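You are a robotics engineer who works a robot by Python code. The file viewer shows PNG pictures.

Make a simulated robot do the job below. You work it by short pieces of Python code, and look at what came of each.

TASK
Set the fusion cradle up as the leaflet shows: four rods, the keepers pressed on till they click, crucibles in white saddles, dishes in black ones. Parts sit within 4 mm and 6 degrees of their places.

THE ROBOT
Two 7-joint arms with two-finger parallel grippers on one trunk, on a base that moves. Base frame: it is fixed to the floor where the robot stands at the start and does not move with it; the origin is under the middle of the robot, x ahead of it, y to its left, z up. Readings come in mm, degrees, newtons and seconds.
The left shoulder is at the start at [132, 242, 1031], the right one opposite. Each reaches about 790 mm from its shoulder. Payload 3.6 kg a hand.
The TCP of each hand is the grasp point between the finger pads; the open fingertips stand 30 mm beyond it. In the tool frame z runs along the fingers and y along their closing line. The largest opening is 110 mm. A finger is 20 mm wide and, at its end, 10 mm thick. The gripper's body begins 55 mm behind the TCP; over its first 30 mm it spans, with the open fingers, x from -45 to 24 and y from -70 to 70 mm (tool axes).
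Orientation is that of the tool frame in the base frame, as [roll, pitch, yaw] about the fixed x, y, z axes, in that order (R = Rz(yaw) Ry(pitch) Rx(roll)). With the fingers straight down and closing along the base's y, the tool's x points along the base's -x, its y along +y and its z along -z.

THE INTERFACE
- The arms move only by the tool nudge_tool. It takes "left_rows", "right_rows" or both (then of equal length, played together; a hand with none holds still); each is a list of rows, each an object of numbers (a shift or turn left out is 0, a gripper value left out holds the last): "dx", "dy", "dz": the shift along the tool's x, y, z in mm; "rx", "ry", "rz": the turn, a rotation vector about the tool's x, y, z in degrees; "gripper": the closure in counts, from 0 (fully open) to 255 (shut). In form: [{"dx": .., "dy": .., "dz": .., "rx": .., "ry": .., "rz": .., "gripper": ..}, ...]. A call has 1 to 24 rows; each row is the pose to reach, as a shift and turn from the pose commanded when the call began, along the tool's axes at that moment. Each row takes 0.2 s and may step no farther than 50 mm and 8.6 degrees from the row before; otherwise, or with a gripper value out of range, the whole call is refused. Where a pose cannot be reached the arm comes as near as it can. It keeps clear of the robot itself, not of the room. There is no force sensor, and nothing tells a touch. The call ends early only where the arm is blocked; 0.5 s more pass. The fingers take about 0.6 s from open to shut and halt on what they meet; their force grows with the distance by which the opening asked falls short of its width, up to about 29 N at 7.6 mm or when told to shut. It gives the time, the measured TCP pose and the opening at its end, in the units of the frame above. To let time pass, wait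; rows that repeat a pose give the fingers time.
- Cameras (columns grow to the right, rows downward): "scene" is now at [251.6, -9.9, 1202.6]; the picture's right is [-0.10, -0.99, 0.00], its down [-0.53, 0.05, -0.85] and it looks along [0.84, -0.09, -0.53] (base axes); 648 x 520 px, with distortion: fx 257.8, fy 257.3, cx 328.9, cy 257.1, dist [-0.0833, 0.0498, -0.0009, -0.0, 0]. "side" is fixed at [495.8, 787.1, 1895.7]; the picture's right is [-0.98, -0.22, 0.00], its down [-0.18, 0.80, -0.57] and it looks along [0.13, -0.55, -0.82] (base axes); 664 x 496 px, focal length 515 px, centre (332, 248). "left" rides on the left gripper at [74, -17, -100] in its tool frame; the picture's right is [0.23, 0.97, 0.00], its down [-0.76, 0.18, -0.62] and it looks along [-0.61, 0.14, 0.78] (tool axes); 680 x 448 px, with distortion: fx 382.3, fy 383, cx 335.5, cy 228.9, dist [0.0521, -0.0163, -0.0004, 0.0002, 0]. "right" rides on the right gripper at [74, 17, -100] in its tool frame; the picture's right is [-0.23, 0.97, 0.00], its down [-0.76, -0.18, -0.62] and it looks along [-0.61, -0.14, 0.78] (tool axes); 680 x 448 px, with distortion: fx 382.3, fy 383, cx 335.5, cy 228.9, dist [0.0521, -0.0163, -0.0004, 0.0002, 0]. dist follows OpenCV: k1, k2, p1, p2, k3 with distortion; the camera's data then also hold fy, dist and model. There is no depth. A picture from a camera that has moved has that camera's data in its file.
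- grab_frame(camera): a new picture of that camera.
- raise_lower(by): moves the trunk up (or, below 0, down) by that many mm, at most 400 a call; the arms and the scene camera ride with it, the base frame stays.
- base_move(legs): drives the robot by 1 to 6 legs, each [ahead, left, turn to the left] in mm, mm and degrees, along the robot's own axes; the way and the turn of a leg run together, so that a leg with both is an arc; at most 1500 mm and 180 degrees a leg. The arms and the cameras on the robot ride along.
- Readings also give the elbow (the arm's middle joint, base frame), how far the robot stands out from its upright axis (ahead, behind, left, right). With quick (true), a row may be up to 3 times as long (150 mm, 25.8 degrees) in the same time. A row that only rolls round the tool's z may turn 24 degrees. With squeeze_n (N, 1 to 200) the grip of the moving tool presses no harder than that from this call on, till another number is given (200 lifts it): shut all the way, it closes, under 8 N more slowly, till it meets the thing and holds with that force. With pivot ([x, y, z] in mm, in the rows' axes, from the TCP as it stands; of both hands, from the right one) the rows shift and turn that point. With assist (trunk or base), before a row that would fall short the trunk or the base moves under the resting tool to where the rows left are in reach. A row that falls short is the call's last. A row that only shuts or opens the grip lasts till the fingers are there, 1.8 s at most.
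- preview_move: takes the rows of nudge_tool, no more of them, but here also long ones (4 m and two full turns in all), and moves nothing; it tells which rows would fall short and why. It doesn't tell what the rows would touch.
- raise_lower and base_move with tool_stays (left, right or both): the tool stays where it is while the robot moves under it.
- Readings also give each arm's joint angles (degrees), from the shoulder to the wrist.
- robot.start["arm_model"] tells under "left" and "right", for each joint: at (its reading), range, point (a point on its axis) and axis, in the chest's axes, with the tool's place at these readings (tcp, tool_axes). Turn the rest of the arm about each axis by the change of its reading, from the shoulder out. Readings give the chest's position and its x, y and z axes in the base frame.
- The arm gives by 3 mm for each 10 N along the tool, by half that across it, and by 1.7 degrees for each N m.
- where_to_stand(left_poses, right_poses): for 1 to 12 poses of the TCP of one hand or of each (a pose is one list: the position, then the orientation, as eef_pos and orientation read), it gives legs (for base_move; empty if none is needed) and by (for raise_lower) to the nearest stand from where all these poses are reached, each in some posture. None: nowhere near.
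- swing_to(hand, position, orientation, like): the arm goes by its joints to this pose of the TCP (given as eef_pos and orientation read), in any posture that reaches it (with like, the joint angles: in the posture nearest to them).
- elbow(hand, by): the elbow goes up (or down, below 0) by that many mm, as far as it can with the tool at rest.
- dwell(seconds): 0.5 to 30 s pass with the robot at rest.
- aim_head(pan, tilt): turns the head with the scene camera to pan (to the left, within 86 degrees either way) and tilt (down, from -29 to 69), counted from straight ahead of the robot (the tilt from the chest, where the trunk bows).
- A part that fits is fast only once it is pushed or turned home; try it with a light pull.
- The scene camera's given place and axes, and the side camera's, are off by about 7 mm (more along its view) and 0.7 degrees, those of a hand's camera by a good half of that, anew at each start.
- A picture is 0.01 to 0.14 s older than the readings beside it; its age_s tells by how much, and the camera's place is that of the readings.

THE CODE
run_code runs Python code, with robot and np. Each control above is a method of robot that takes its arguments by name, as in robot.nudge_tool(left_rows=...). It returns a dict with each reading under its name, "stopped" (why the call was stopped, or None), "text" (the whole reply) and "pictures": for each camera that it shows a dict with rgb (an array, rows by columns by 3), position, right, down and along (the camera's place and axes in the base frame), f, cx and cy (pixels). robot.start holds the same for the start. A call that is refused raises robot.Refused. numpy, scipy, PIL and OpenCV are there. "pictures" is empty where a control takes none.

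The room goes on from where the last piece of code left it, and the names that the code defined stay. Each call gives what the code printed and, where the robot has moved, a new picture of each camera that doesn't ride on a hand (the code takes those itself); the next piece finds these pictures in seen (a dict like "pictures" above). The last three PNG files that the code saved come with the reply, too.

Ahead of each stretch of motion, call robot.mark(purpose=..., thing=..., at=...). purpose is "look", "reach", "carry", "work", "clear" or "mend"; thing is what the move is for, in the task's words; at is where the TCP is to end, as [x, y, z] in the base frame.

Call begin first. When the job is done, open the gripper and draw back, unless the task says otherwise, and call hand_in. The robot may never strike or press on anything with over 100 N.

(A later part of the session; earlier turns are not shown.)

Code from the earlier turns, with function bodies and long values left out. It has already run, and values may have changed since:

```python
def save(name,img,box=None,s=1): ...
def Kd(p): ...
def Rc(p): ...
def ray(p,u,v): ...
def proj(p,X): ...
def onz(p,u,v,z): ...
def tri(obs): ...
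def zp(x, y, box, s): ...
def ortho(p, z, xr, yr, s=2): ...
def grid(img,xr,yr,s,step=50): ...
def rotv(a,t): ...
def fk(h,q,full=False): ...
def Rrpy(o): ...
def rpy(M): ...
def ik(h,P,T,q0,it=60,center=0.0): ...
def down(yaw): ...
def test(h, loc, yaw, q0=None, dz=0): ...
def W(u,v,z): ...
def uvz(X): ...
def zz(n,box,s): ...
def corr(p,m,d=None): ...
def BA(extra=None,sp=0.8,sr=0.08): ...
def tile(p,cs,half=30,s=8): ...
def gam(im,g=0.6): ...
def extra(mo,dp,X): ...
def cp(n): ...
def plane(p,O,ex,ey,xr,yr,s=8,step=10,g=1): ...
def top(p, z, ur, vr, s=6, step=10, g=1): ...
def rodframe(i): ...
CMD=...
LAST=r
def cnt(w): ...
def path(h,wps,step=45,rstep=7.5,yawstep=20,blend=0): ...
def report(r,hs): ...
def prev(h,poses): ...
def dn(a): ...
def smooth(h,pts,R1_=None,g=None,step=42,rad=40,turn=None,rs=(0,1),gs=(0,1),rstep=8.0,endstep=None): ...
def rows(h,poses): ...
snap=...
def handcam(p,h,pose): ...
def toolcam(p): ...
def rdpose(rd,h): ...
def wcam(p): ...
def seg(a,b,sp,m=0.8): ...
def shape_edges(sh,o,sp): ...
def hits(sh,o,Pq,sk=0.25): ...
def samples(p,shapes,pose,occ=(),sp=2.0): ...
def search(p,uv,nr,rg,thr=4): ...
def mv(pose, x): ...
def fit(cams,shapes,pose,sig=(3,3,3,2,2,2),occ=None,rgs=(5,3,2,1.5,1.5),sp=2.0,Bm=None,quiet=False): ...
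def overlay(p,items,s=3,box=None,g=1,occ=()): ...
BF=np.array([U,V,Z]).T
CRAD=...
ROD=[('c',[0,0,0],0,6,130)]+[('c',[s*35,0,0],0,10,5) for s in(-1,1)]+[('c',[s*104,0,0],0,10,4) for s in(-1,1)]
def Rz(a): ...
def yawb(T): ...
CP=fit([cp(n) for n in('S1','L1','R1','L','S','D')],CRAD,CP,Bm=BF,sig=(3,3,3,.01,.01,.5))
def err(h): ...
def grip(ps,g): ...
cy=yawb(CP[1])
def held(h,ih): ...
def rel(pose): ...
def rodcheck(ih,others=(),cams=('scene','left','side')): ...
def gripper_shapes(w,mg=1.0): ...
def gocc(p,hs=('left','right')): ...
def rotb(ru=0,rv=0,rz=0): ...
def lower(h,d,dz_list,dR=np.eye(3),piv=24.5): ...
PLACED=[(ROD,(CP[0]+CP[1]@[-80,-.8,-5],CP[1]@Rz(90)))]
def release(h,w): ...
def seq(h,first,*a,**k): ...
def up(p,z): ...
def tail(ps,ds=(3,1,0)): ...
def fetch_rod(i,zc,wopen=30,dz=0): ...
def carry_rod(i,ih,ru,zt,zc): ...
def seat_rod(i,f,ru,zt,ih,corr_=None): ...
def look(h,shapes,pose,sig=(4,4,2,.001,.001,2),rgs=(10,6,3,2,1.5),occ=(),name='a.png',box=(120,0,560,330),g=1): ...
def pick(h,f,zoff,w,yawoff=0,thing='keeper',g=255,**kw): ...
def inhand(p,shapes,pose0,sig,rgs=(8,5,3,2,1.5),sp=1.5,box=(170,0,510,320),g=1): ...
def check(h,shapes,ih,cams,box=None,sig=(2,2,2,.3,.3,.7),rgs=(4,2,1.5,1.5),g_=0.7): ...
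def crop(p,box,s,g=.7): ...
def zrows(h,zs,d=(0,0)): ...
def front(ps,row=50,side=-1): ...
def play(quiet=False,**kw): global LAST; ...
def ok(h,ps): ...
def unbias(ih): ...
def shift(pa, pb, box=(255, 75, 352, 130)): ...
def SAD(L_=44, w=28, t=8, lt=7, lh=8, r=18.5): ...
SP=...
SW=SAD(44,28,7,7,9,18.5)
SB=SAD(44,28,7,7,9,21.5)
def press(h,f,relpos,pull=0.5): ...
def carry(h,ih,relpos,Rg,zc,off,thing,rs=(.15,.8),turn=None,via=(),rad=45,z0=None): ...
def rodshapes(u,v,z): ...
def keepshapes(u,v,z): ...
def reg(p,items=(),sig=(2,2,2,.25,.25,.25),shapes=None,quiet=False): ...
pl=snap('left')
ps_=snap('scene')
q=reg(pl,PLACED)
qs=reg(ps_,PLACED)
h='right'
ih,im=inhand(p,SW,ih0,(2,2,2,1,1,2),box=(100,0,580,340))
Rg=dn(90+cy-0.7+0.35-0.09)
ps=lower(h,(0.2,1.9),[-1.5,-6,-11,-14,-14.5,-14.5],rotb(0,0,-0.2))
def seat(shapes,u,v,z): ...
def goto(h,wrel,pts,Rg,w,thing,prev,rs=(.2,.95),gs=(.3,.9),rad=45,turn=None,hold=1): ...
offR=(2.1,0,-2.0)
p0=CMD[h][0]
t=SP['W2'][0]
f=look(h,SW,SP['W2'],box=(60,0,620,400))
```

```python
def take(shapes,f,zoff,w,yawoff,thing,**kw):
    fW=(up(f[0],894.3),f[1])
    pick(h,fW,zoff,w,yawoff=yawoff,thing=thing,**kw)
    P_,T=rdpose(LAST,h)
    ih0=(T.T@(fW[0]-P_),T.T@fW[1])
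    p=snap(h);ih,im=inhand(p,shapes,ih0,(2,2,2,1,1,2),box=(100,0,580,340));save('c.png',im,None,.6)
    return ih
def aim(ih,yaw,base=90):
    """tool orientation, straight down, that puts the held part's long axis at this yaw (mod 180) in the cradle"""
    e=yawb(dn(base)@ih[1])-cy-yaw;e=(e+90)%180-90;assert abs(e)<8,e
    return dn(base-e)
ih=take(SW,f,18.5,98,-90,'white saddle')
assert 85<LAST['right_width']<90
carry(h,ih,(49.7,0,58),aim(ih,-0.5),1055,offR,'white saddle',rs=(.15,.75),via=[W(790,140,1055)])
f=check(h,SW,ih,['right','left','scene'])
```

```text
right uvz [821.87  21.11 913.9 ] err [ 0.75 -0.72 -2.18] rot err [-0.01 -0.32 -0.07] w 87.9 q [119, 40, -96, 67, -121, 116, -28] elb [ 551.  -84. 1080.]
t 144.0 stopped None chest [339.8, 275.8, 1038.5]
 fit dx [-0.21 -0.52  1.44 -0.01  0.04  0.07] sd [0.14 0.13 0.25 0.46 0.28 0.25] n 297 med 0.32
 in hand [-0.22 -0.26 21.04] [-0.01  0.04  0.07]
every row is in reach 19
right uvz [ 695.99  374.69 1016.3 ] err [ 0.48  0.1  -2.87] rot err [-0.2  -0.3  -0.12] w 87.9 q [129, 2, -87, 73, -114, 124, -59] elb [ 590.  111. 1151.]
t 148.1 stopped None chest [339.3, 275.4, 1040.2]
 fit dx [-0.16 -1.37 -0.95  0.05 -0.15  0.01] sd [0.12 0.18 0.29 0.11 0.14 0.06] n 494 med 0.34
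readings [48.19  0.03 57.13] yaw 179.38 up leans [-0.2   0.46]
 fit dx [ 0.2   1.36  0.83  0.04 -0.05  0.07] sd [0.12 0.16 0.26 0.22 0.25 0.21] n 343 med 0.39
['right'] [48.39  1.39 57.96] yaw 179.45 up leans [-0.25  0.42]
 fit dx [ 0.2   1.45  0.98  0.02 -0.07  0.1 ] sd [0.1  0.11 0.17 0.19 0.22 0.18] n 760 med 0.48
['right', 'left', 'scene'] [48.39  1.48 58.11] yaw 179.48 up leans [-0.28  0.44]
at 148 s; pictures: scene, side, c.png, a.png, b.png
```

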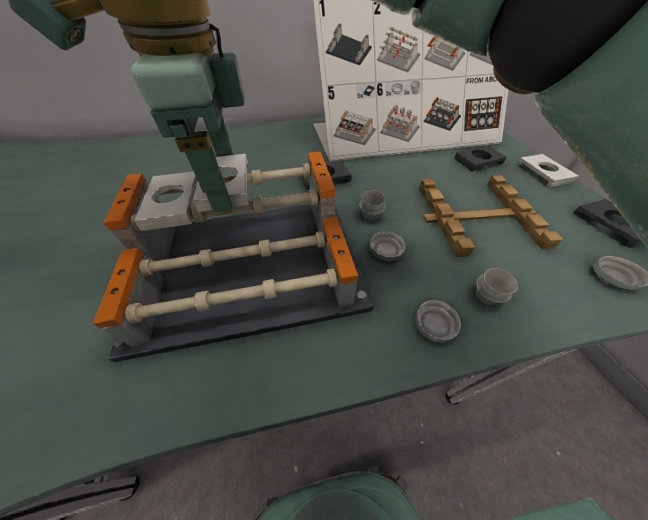

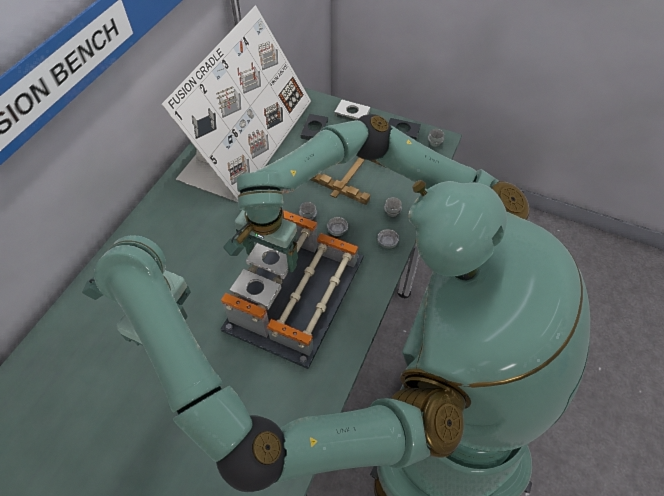

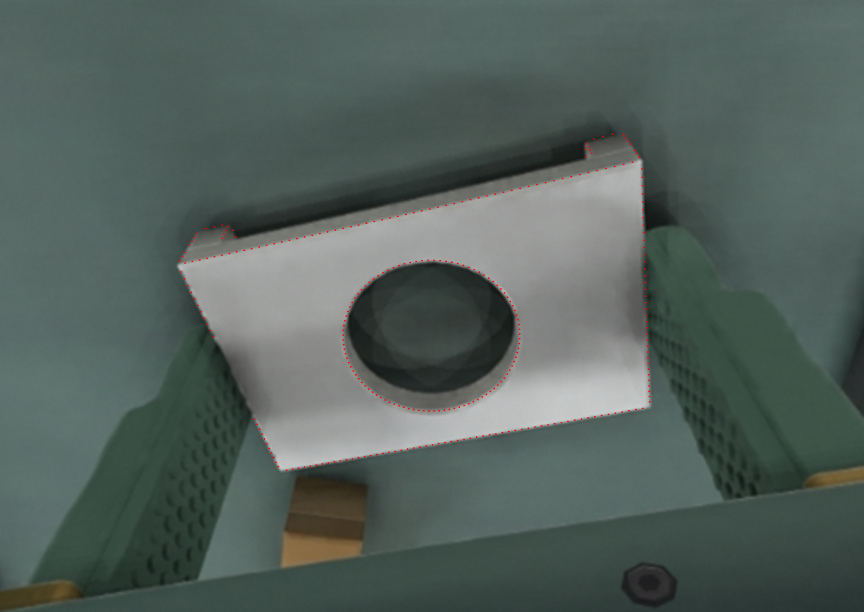

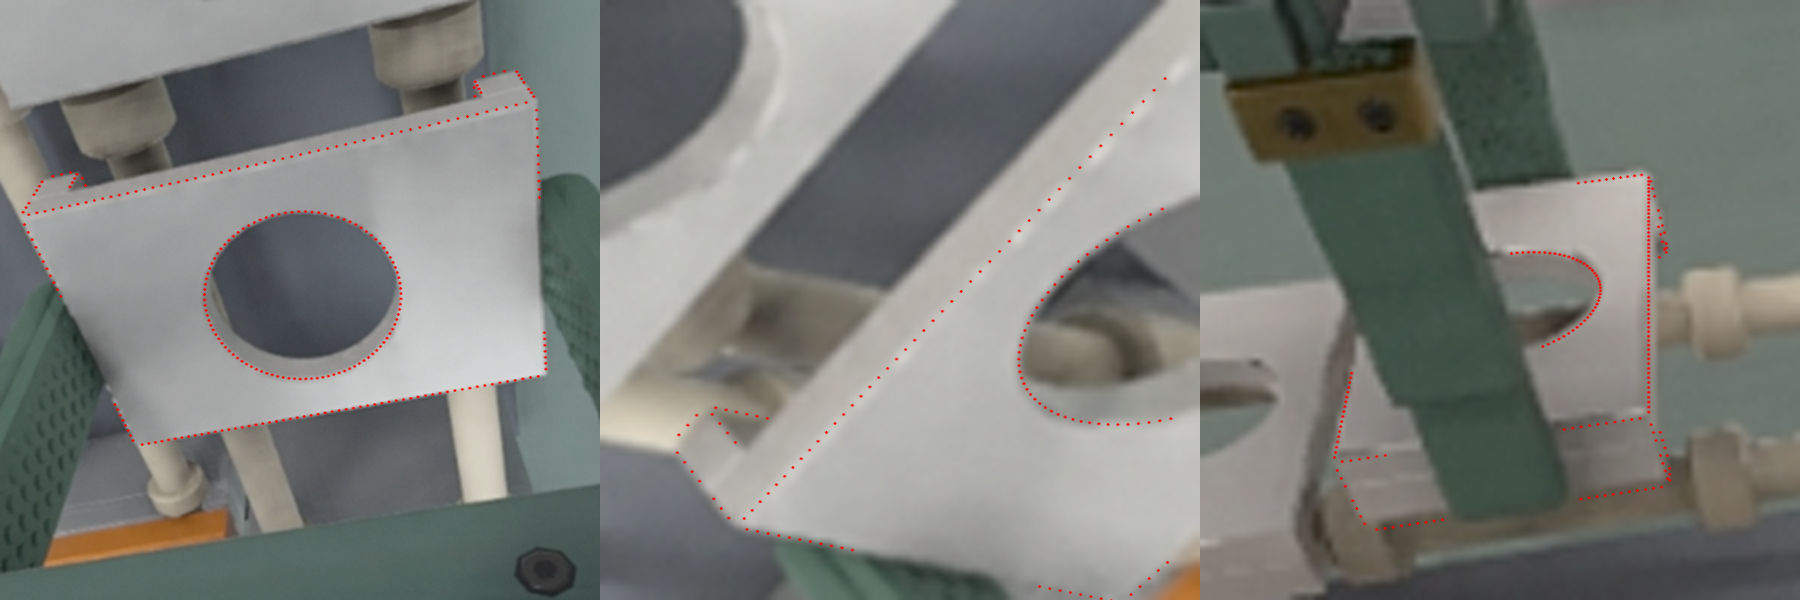

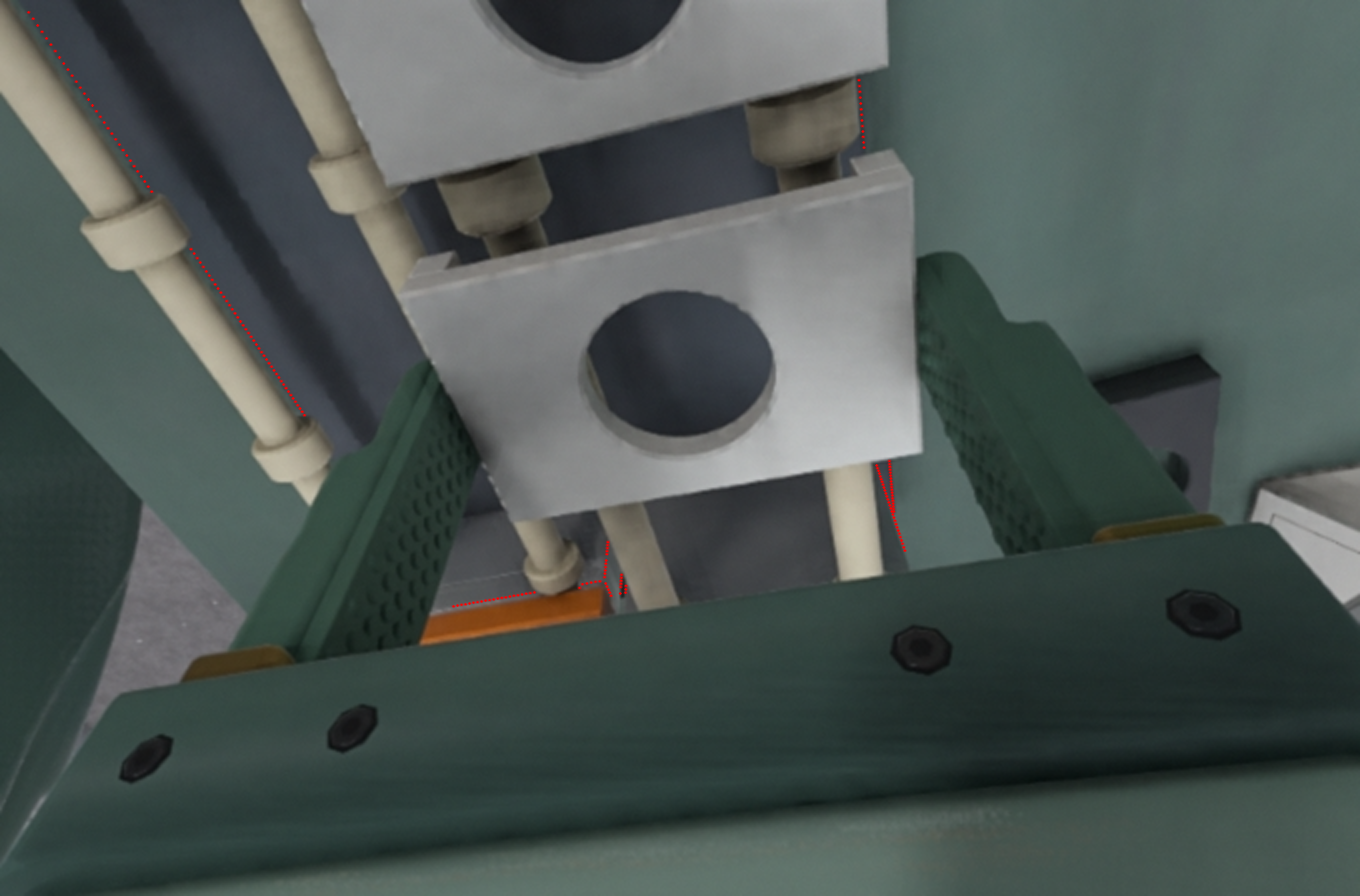

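```python
def fresh(h):
    p=snap(h);P_,T=rdpose(LAST,h);return np.array(p['position'])-T@[74,17 if h=='right' else -17,-100]
print(uvz(fresh('right')),uvz(LAST['right_eef_pos']))
ps=lower(h,(0.9,-1.2),[-1.5,-6,-11,-14.3,-15,-15])
robot.mark(purpose='carry',thing='white saddle',at=list(ps[-1][0]))
play(right=ps)
f=check(h,SW,ih,['right','left','scene'])
print(uvz(fresh('right')),uvz(LAST['right_eef_pos']))
```

```text
[ 694.87  372.76 1017.67] [ 695.99  374.69 1016.3 ]
right uvz [ 697.64  371.44 1001.5 ] err [ 1.23 -1.95 -2.67] rot err [-0.2  -0.3  -0.12] w 87.9 q [128, 2, -87, 75, -115, 122, -58] elb [ 591.  106. 1140.]
t 149.4 stopped None chest [339.3, 275.4, 1040.2]
 fit dx [ 0.37 -2.35 -1.14 -0.07 -0.14  0.06] sd [0.09 0.18 0.2  0.15 0.1  0.07] n 437 med 0.31
readings [49.84 -3.22 42.33] yaw 179.38 up leans [-0.2   0.46]
 fit dx [-0.34  2.19  0.93  0.06 -0.08  0.02] sd [0.11 0.13 0.23 0.2  0.25 0.17] n 334 med 0.31
['right'] [49.5  -1.03 43.26] yaw 179.40 up leans [-0.28  0.4 ]
 fit dx [-0.34  2.43  1.26  0.09 -0.09  0.01] sd [0.1  0.11 0.18 0.19 0.23 0.16] n 763 med 0.46
['right', 'left', 'scene'] [49.5  -0.79 43.59] yaw 179.39 up leans [-0.29  0.37]
[ 695.65  371.9  1002.97] [ 697.64  371.44 1001.5 ]
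at 149 s; pictures: scene, side, a.png, b.png
```

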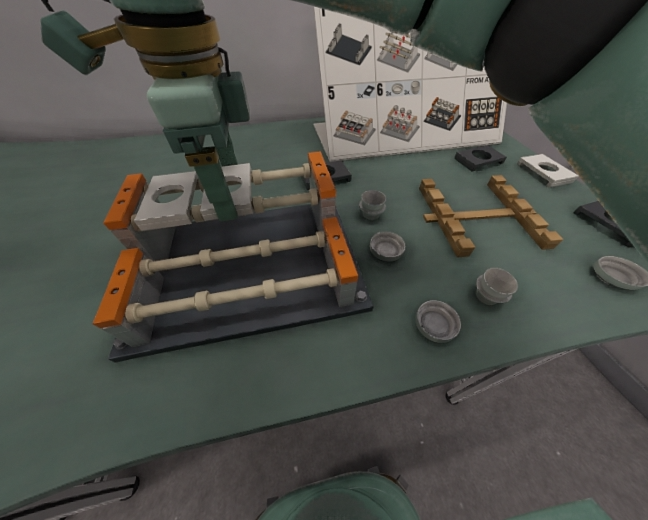

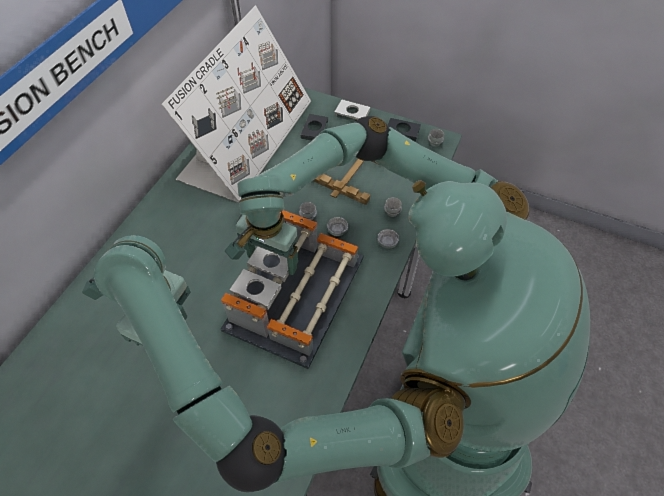

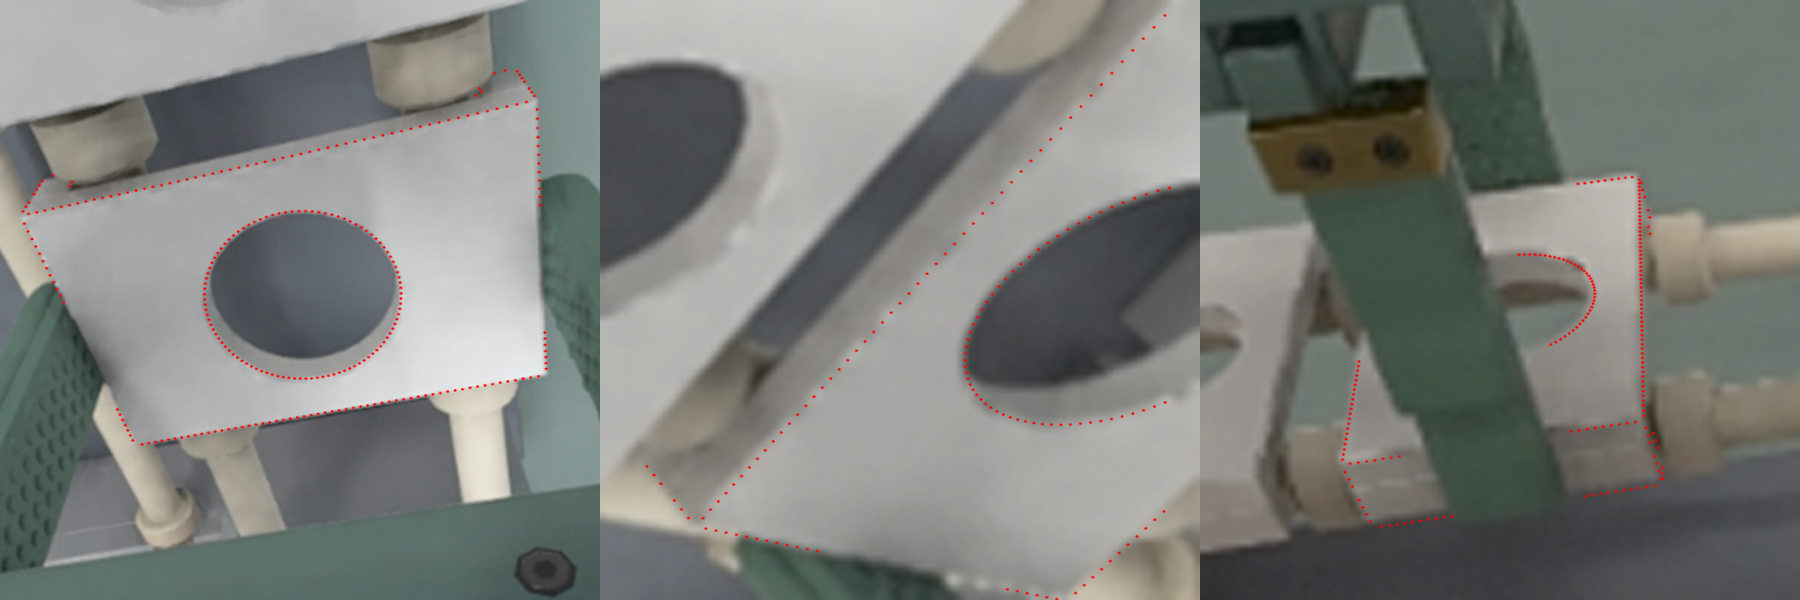

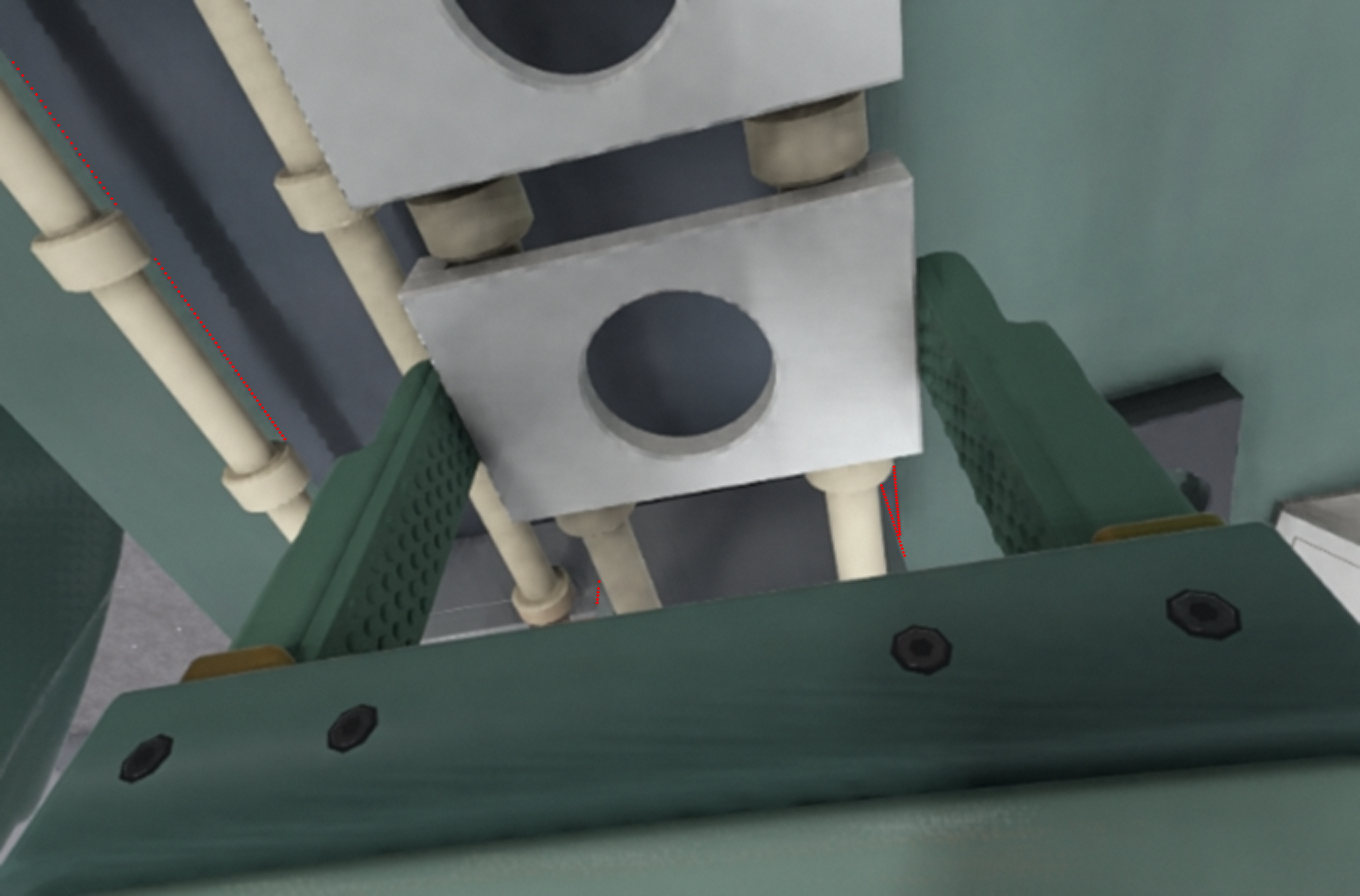

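```python
p0=CMD[h][0];t=SP['W3'][0]
goto(h,99,[up(p0,1050),W(722,170,1050),up(t,965)-W(1.5,-.5,0)],dn(92.6),99,'white saddle','white saddle')
PLACED.append(seat(SW,49.6,-.8,42.9))
f=look(h,SW,SP['W3'],box=(60,0,620,400));snap(h,'RW3');
```

```text
every row is in reach 19
opened to 98.9
right uvz [ 758.99 -226.13  964.7 ] err [-1.58 -2.66 -0.3 ] rot err [ 0.19  0.21 -0.1 ] w 98.9 q [136, 55, -116, 48, -118, 121, -144] elb [ 484. -151. 1111.]
t 153.8 stopped None chest [340.8, 274.1, 1033.9]
 fit dx [-0.02 -3.19 -0.64 -0.   -0.    0.04] sd [0.1  0.14 0.31 0.   0.   0.17] n 310 med 0.30
 seen at [ 762.05 -227.17  894.94] yaw 2.68
at 154 s; pictures: scene, side, a.png
```

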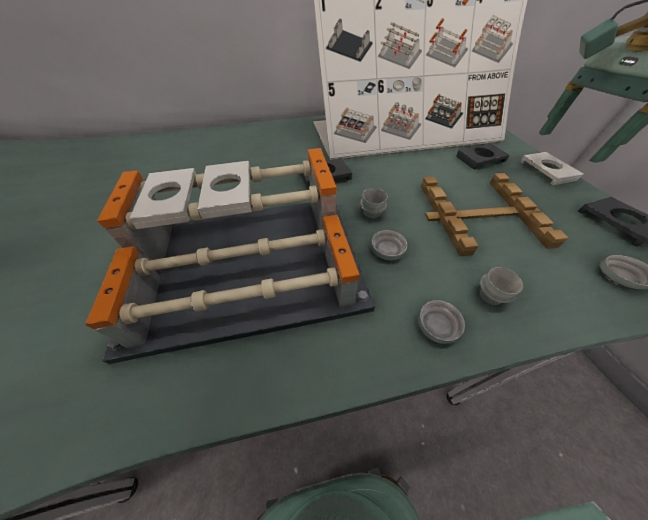

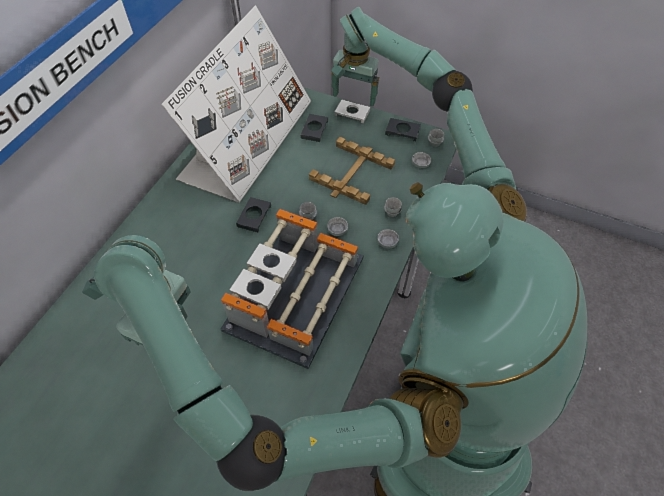

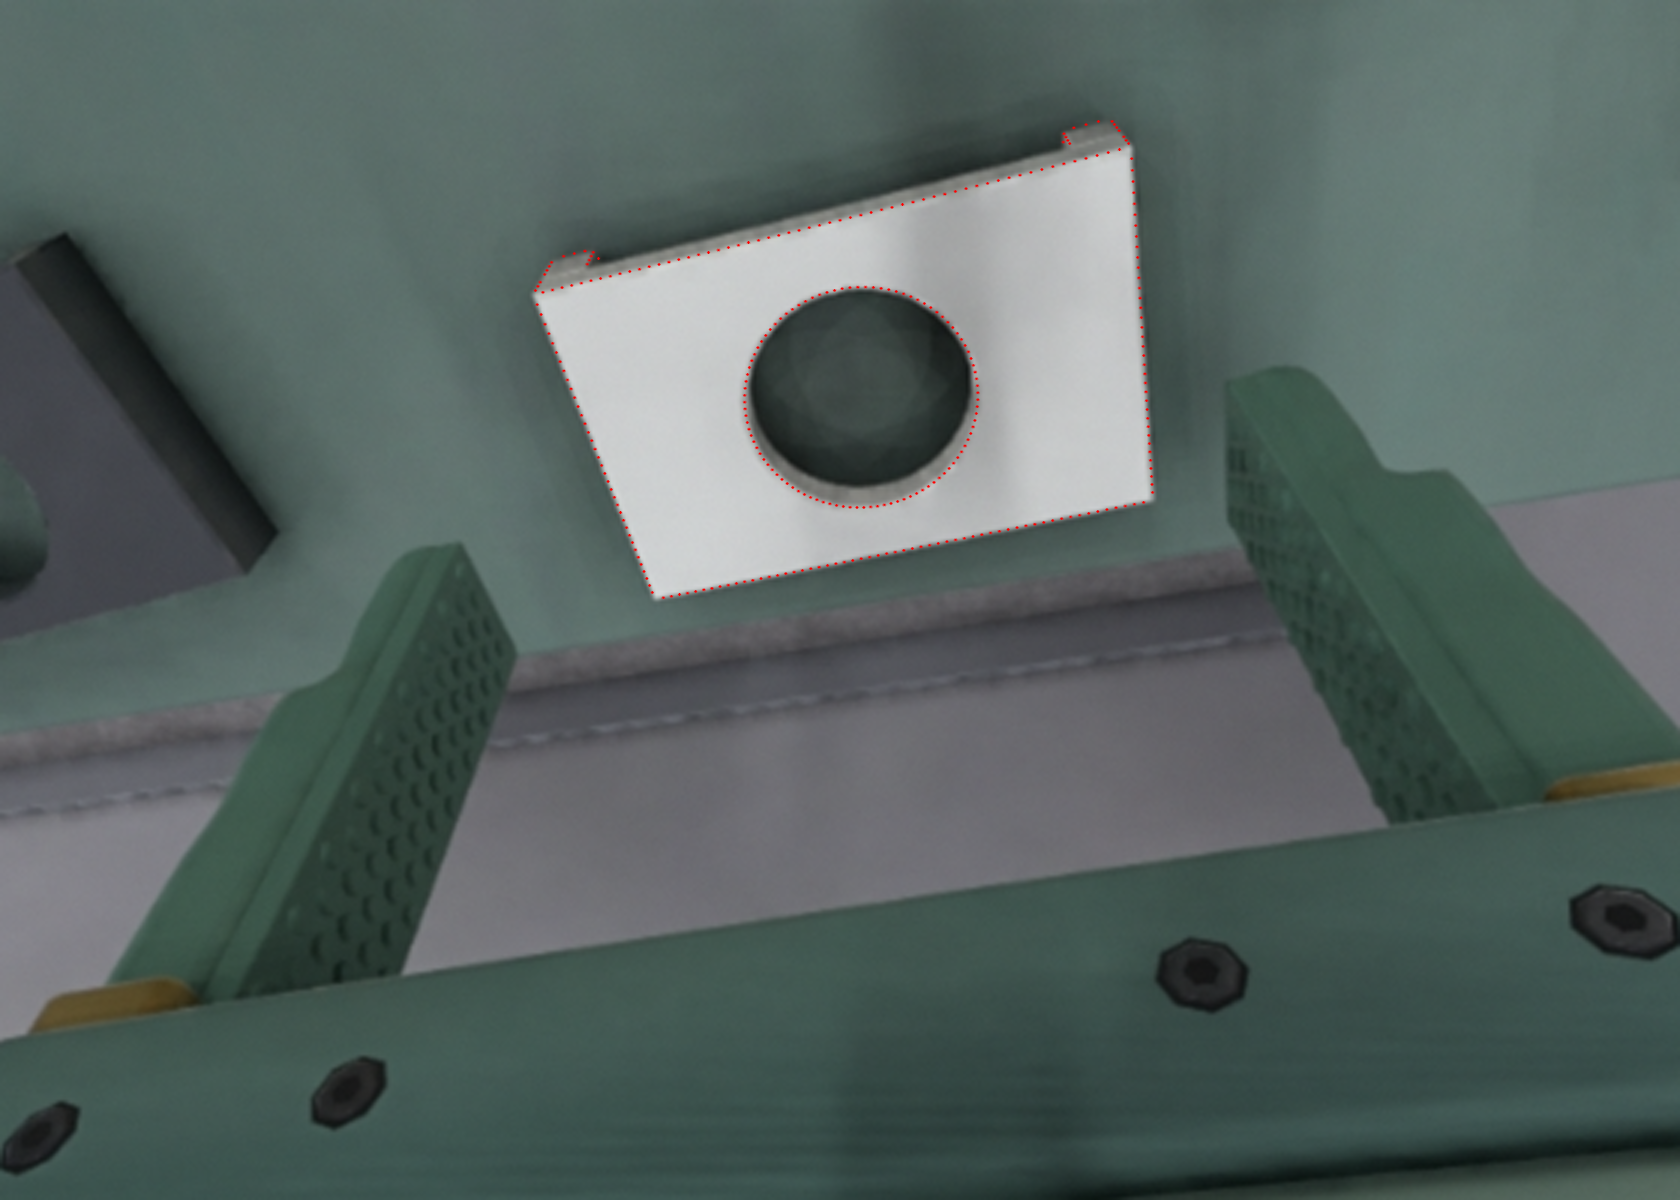

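```python
f=(f[0],f[1]);fz=f[0][2]
pick(h,f,19,98,yawoff=90,thing='white saddle')
P_,T=rdpose(LAST,h)
ih0=(T.T@(f[0]-P_),T.T@f[1])
p=snap(h);ih,im=inhand(p,SW,ih0,(2,2,2,1,1,2),box=(100,0,580,340));save('c.png',im,None,.6)
assert 85<LAST['right_width']<90
offR=(1.7,0.3,-1.8)
carry(h,ih,(49.7,-70,58),aim(ih,-0.5),1055,offR,'white saddle',rs=(.15,.75),z0=990,via=[W(715,120,1055)])
f=check(h,SW,ih,['right','scene'])
```

```text
right uvz [ 762.16 -227.25  913.4 ] err [-1.14 -2.21 -0.78] rot err [ 0.1   0.   -0.26] w 87.9 q [129, 57, -113, 51, -115, 113, -138] elb [ 483. -156. 1085.]
t 155.9 stopped None chest [340.5, 274.3, 1034.0]
 fit dx [-1.05 -0.24  1.05 -0.07 -0.15 -0.01] sd [0.15 0.15 0.26 0.44 0.28 0.24] n 300 med 0.36
 in hand [-0.99 -0.35 19.51] [-0.07 -0.15 -0.01]
every row is in reach 20
right uvz [ 699.26  303.91 1016.7 ] err [ 3.2  -1.15 -0.74] rot err [ 0.1  -0.2   0.16] w 87.9 q [130, 14, -87, 85, -113, 124, -60] elb [ 587.   45. 1149.]
t 160.1 stopped None chest [340.0, 275.4, 1037.6]
 fit dx [ 0.75 -1.6   0.87 -0.13 -0.11  0.03] sd [0.13 0.17 0.3  0.15 0.1  0.09] n 453 med 0.34
readings [ 51.27 -71.42  59.06] yaw -0.34 up leans [-0.26  0.15]
 fit dx [-0.67  1.34 -1.17  0.03  0.01 -0.02] sd [0.12 0.15 0.26 0.22 0.25 0.18] n 348 med 0.38
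['right'] [ 50.6  -70.08  57.88] yaw -0.37 up leans [-0.25  0.13]
 fit dx [-0.93  2.   -0.02  0.51 -0.    0.07] sd [0.09 0.12 0.2  0.19 0.22 0.17] n 596 med 0.27
['right', 'scene'] [ 50.34 -69.41  59.04] yaw -0.28 up leans [-0.27 -0.36]
at 160 s; pictures: scene, side, c.png, a.png, b.png
```

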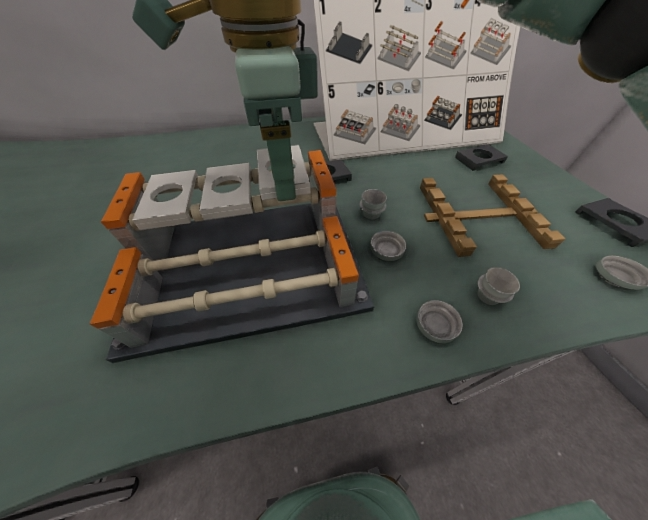

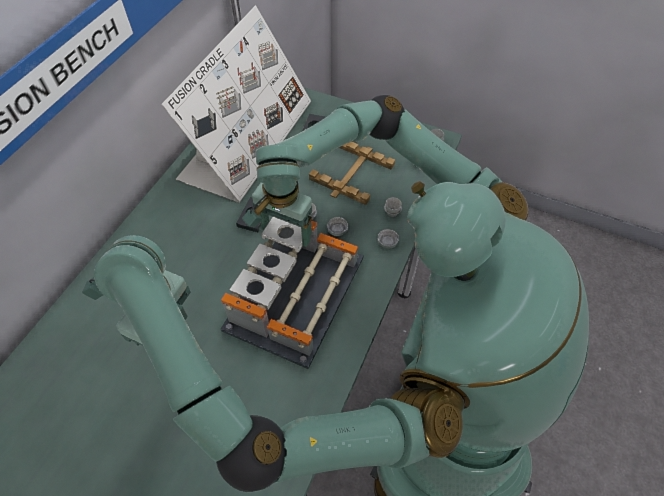

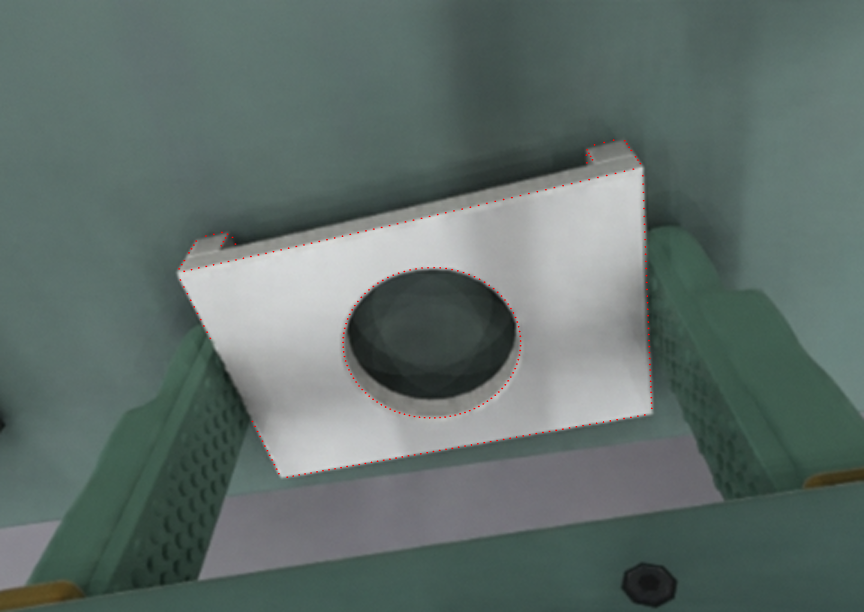

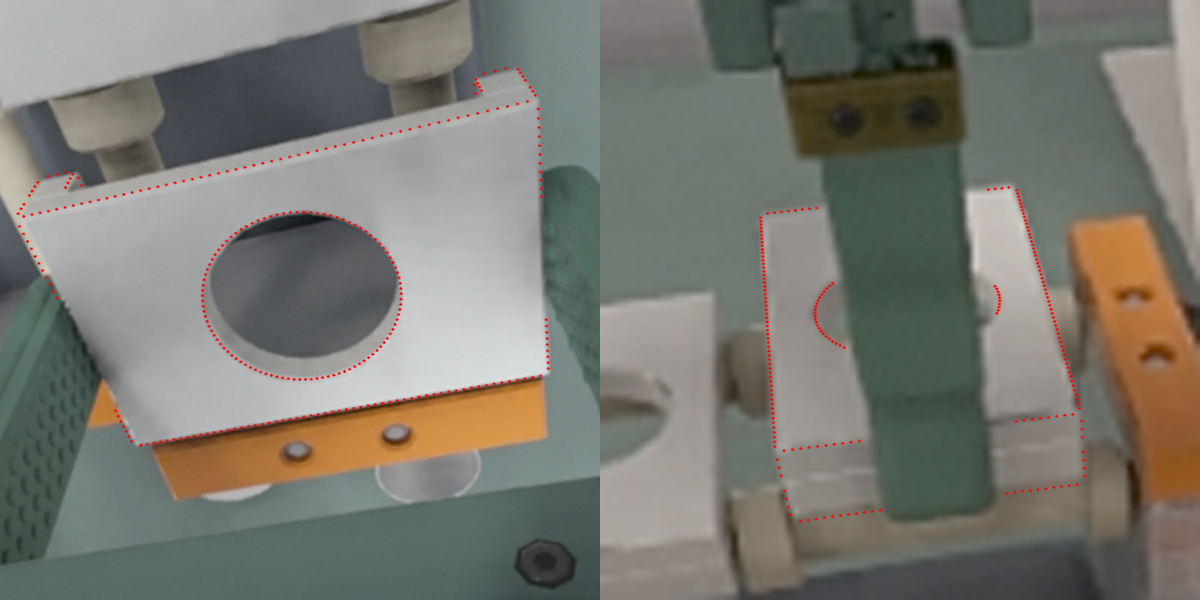

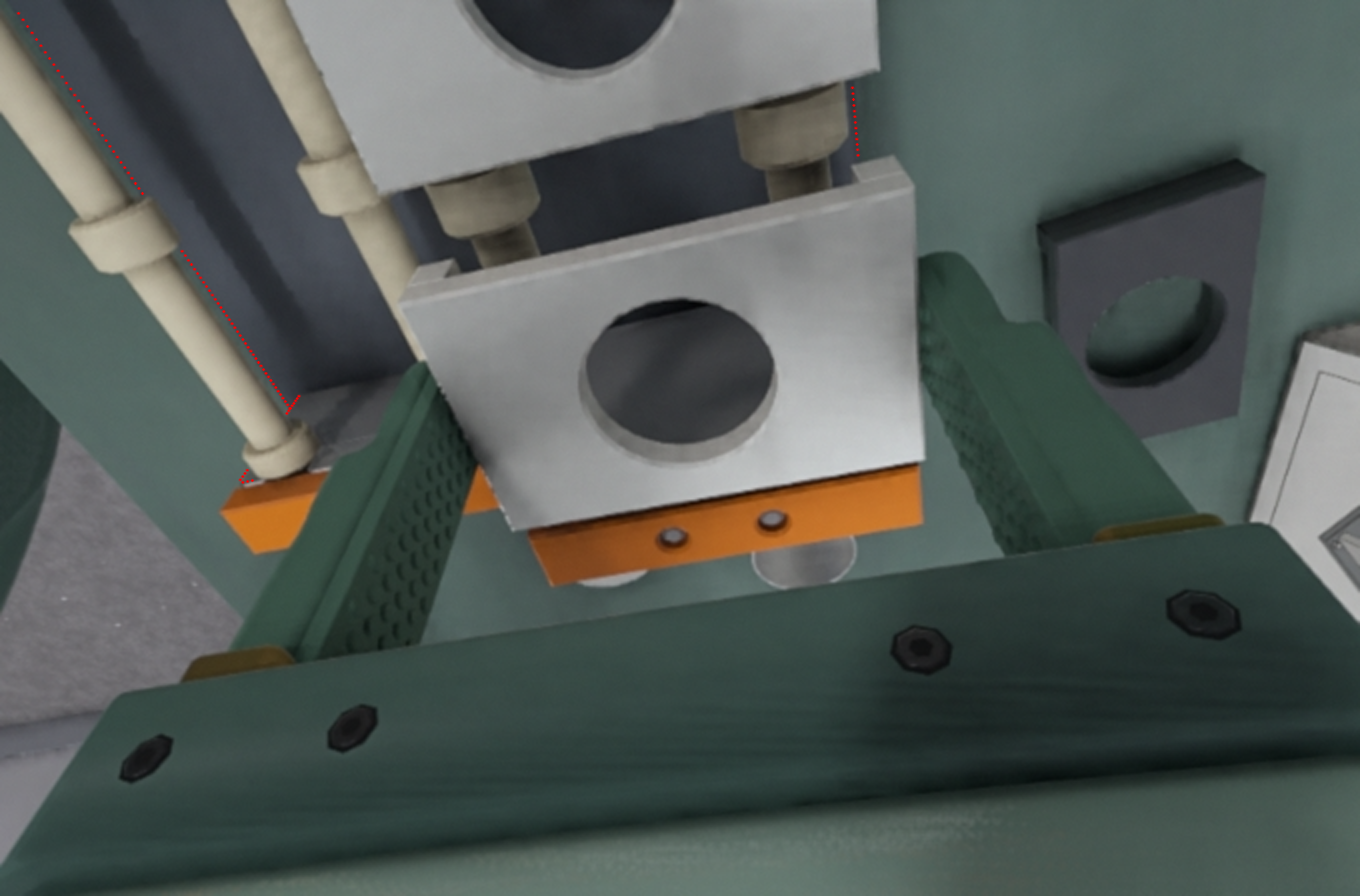

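```python
ps=lower(h,(-0.5,0),[-2,-7,-12,-14.8,-15.4,-15.4])
robot.mark(purpose='carry',thing='white saddle',at=list(ps[-1][0]))
play(right=ps)
f=check(h,SW,ih,['right','scene'])
pl=snap('left');save('c.png',pl['rgb'],None,2)
```

```text
right uvz [ 697.52  305.   1001.1 ] err [ 1.96 -0.06 -0.94] rot err [ 0.1  -0.2   0.06] w 87.9 q [128, 15, -87, 87, -114, 122, -58] elb [ 588.   40. 1139.]
t 161.4 stopped None chest [340.1, 275.3, 1037.6]
 fit dx [ 0.11 -0.69  0.39 -0.11 -0.08 -0.03] sd [0.13 0.17 0.28 0.15 0.1  0.09] n 443 med 0.41
readings [ 49.53 -70.33  43.46] yaw -0.44 up leans [-0.26  0.16]
 fit dx [-0.06  0.65 -0.54  0.11 -0.03  0.05] sd [0.11 0.14 0.24 0.2  0.25 0.17] n 334 med 0.31
['right'] [ 49.47 -69.68  42.91] yaw -0.39 up leans [-0.29  0.05]
 fit dx [-0.06  0.98  0.03  0.38 -0.08  0.08] sd [0.12 0.13 0.23 0.21 0.23 0.16] n 604 med 0.38
['right', 'scene'] [ 49.46 -69.35  43.48] yaw -0.37 up leans [-0.35 -0.23]
at 161 s; pictures: scene, side, a.png, b.png, c.png
```

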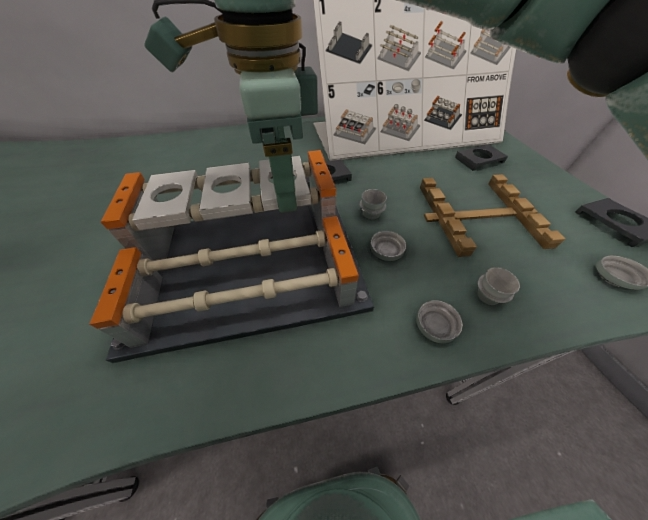

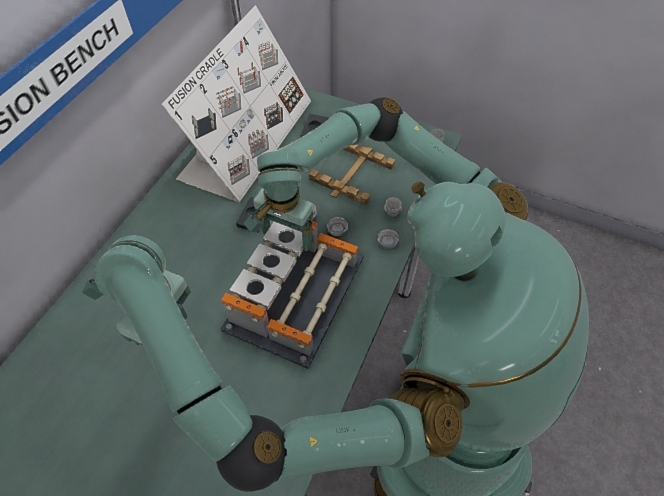

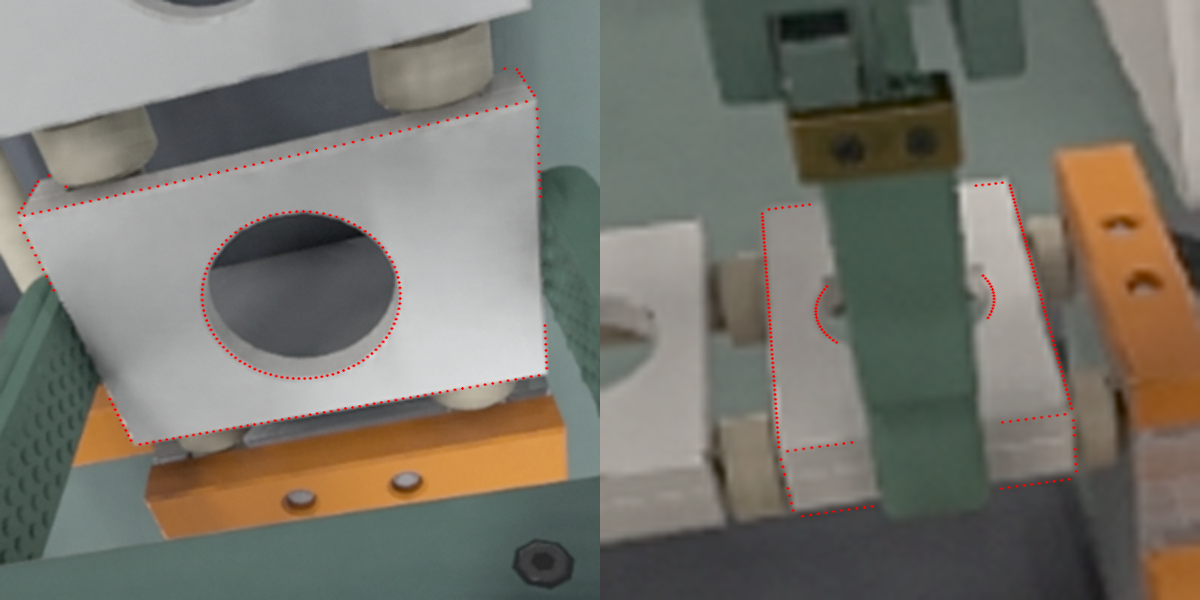

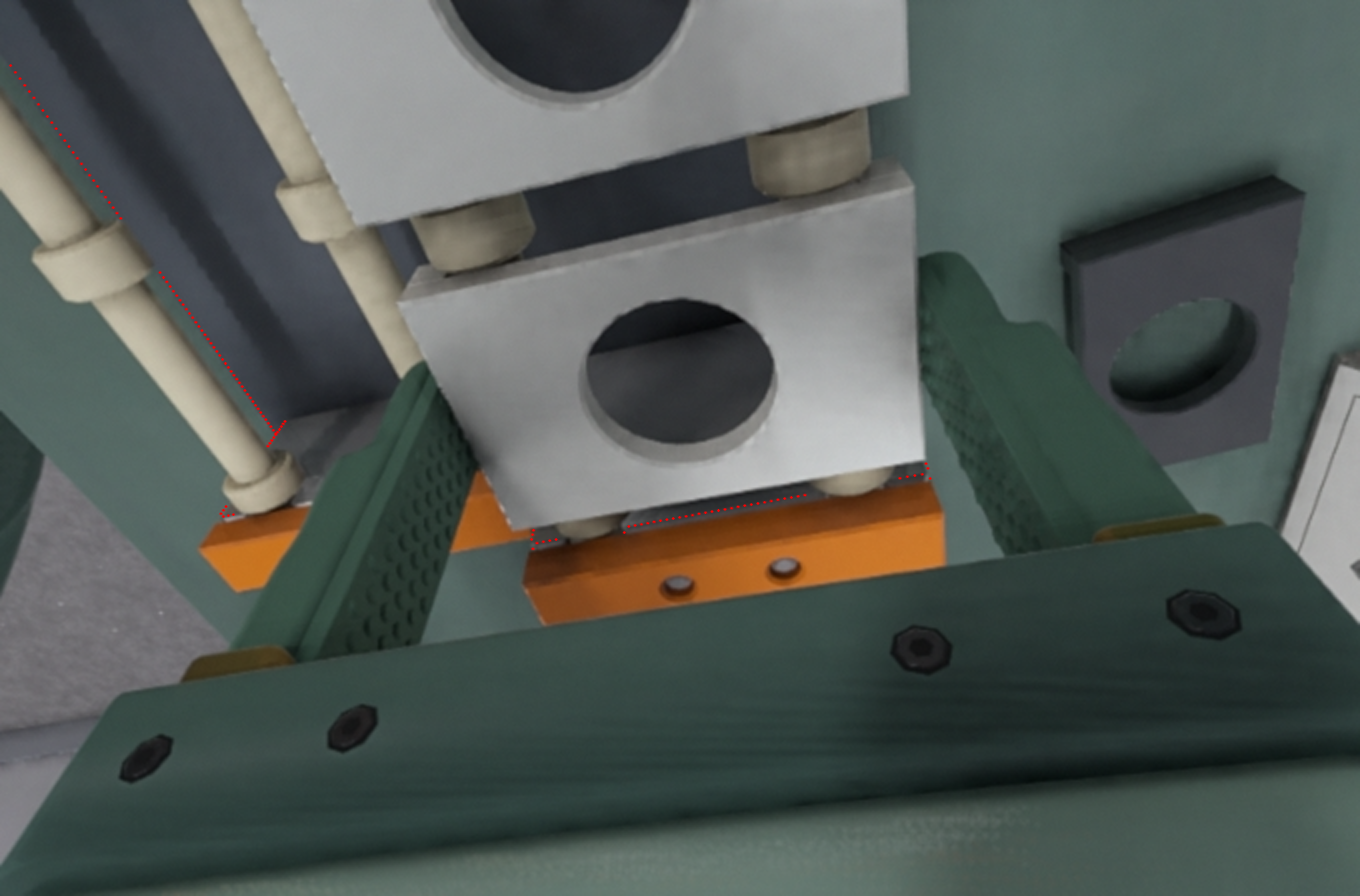

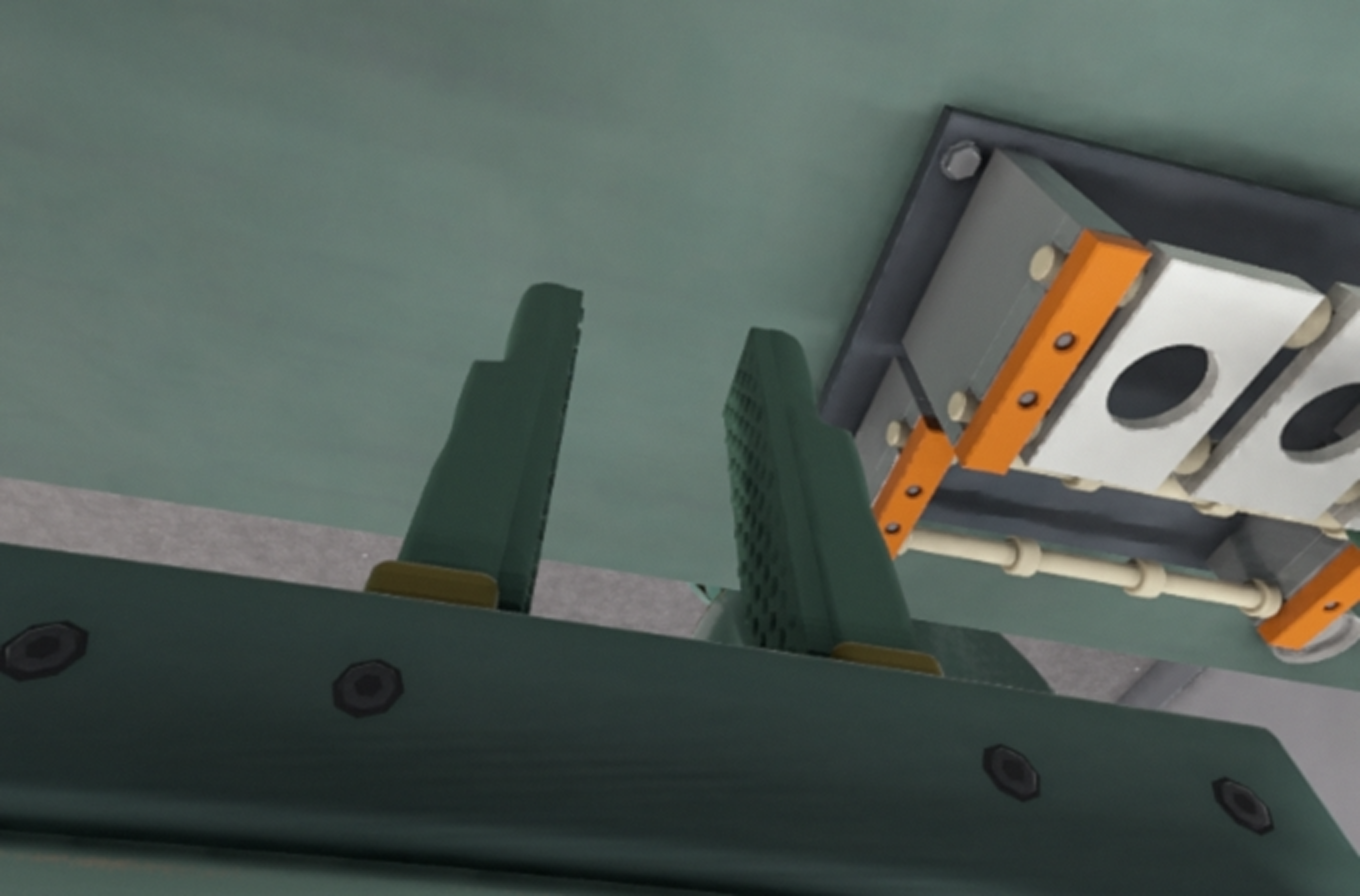

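```python
def bgrip(f,yawoff):
    Rg=dn(yawb(f[1])+yawoff);return f[0]-Rg[:,1]*31.5,Rg
p0=CMD[h][0];t,Rg=bgrip(SP['B3'],-90)
goto(h,99,[up(p0,1048),up(t,1048)-W(12,-4,0),up(t,965)-W(1.5,-.5,0)],Rg,42,'black saddle','white saddle',rs=(.15,.9))
PLACED.append(seat(SW,49.5,-69.5,42.9))
f=look(h,SB,SP['B3'],box=(120,0,680,400),g=.6)
```

```text
every row is in reach 15
opened to 98.6
right uvz [833.1 252.1 965.7] err [ 0.41 -2.18  0.7 ] rot err [-0.27 -0.33 -0.5 ] w 41.7 q [121, 7, -90, 48, -125, 124, -7] elb [ 603.   83. 1103.]
t 165.2 stopped None chest [338.5, 275.0, 1039.7]
 fit dx [-2.75 -1.71 -1.27 -0.   -0.   -0.06] sd [0.21 0.18 0.49 0.   0.   0.24] n 234 med 0.30
 seen at [834.9  220.75 893.71] yaw 96.24
at 165 s; pictures: scene, side, a.png
```

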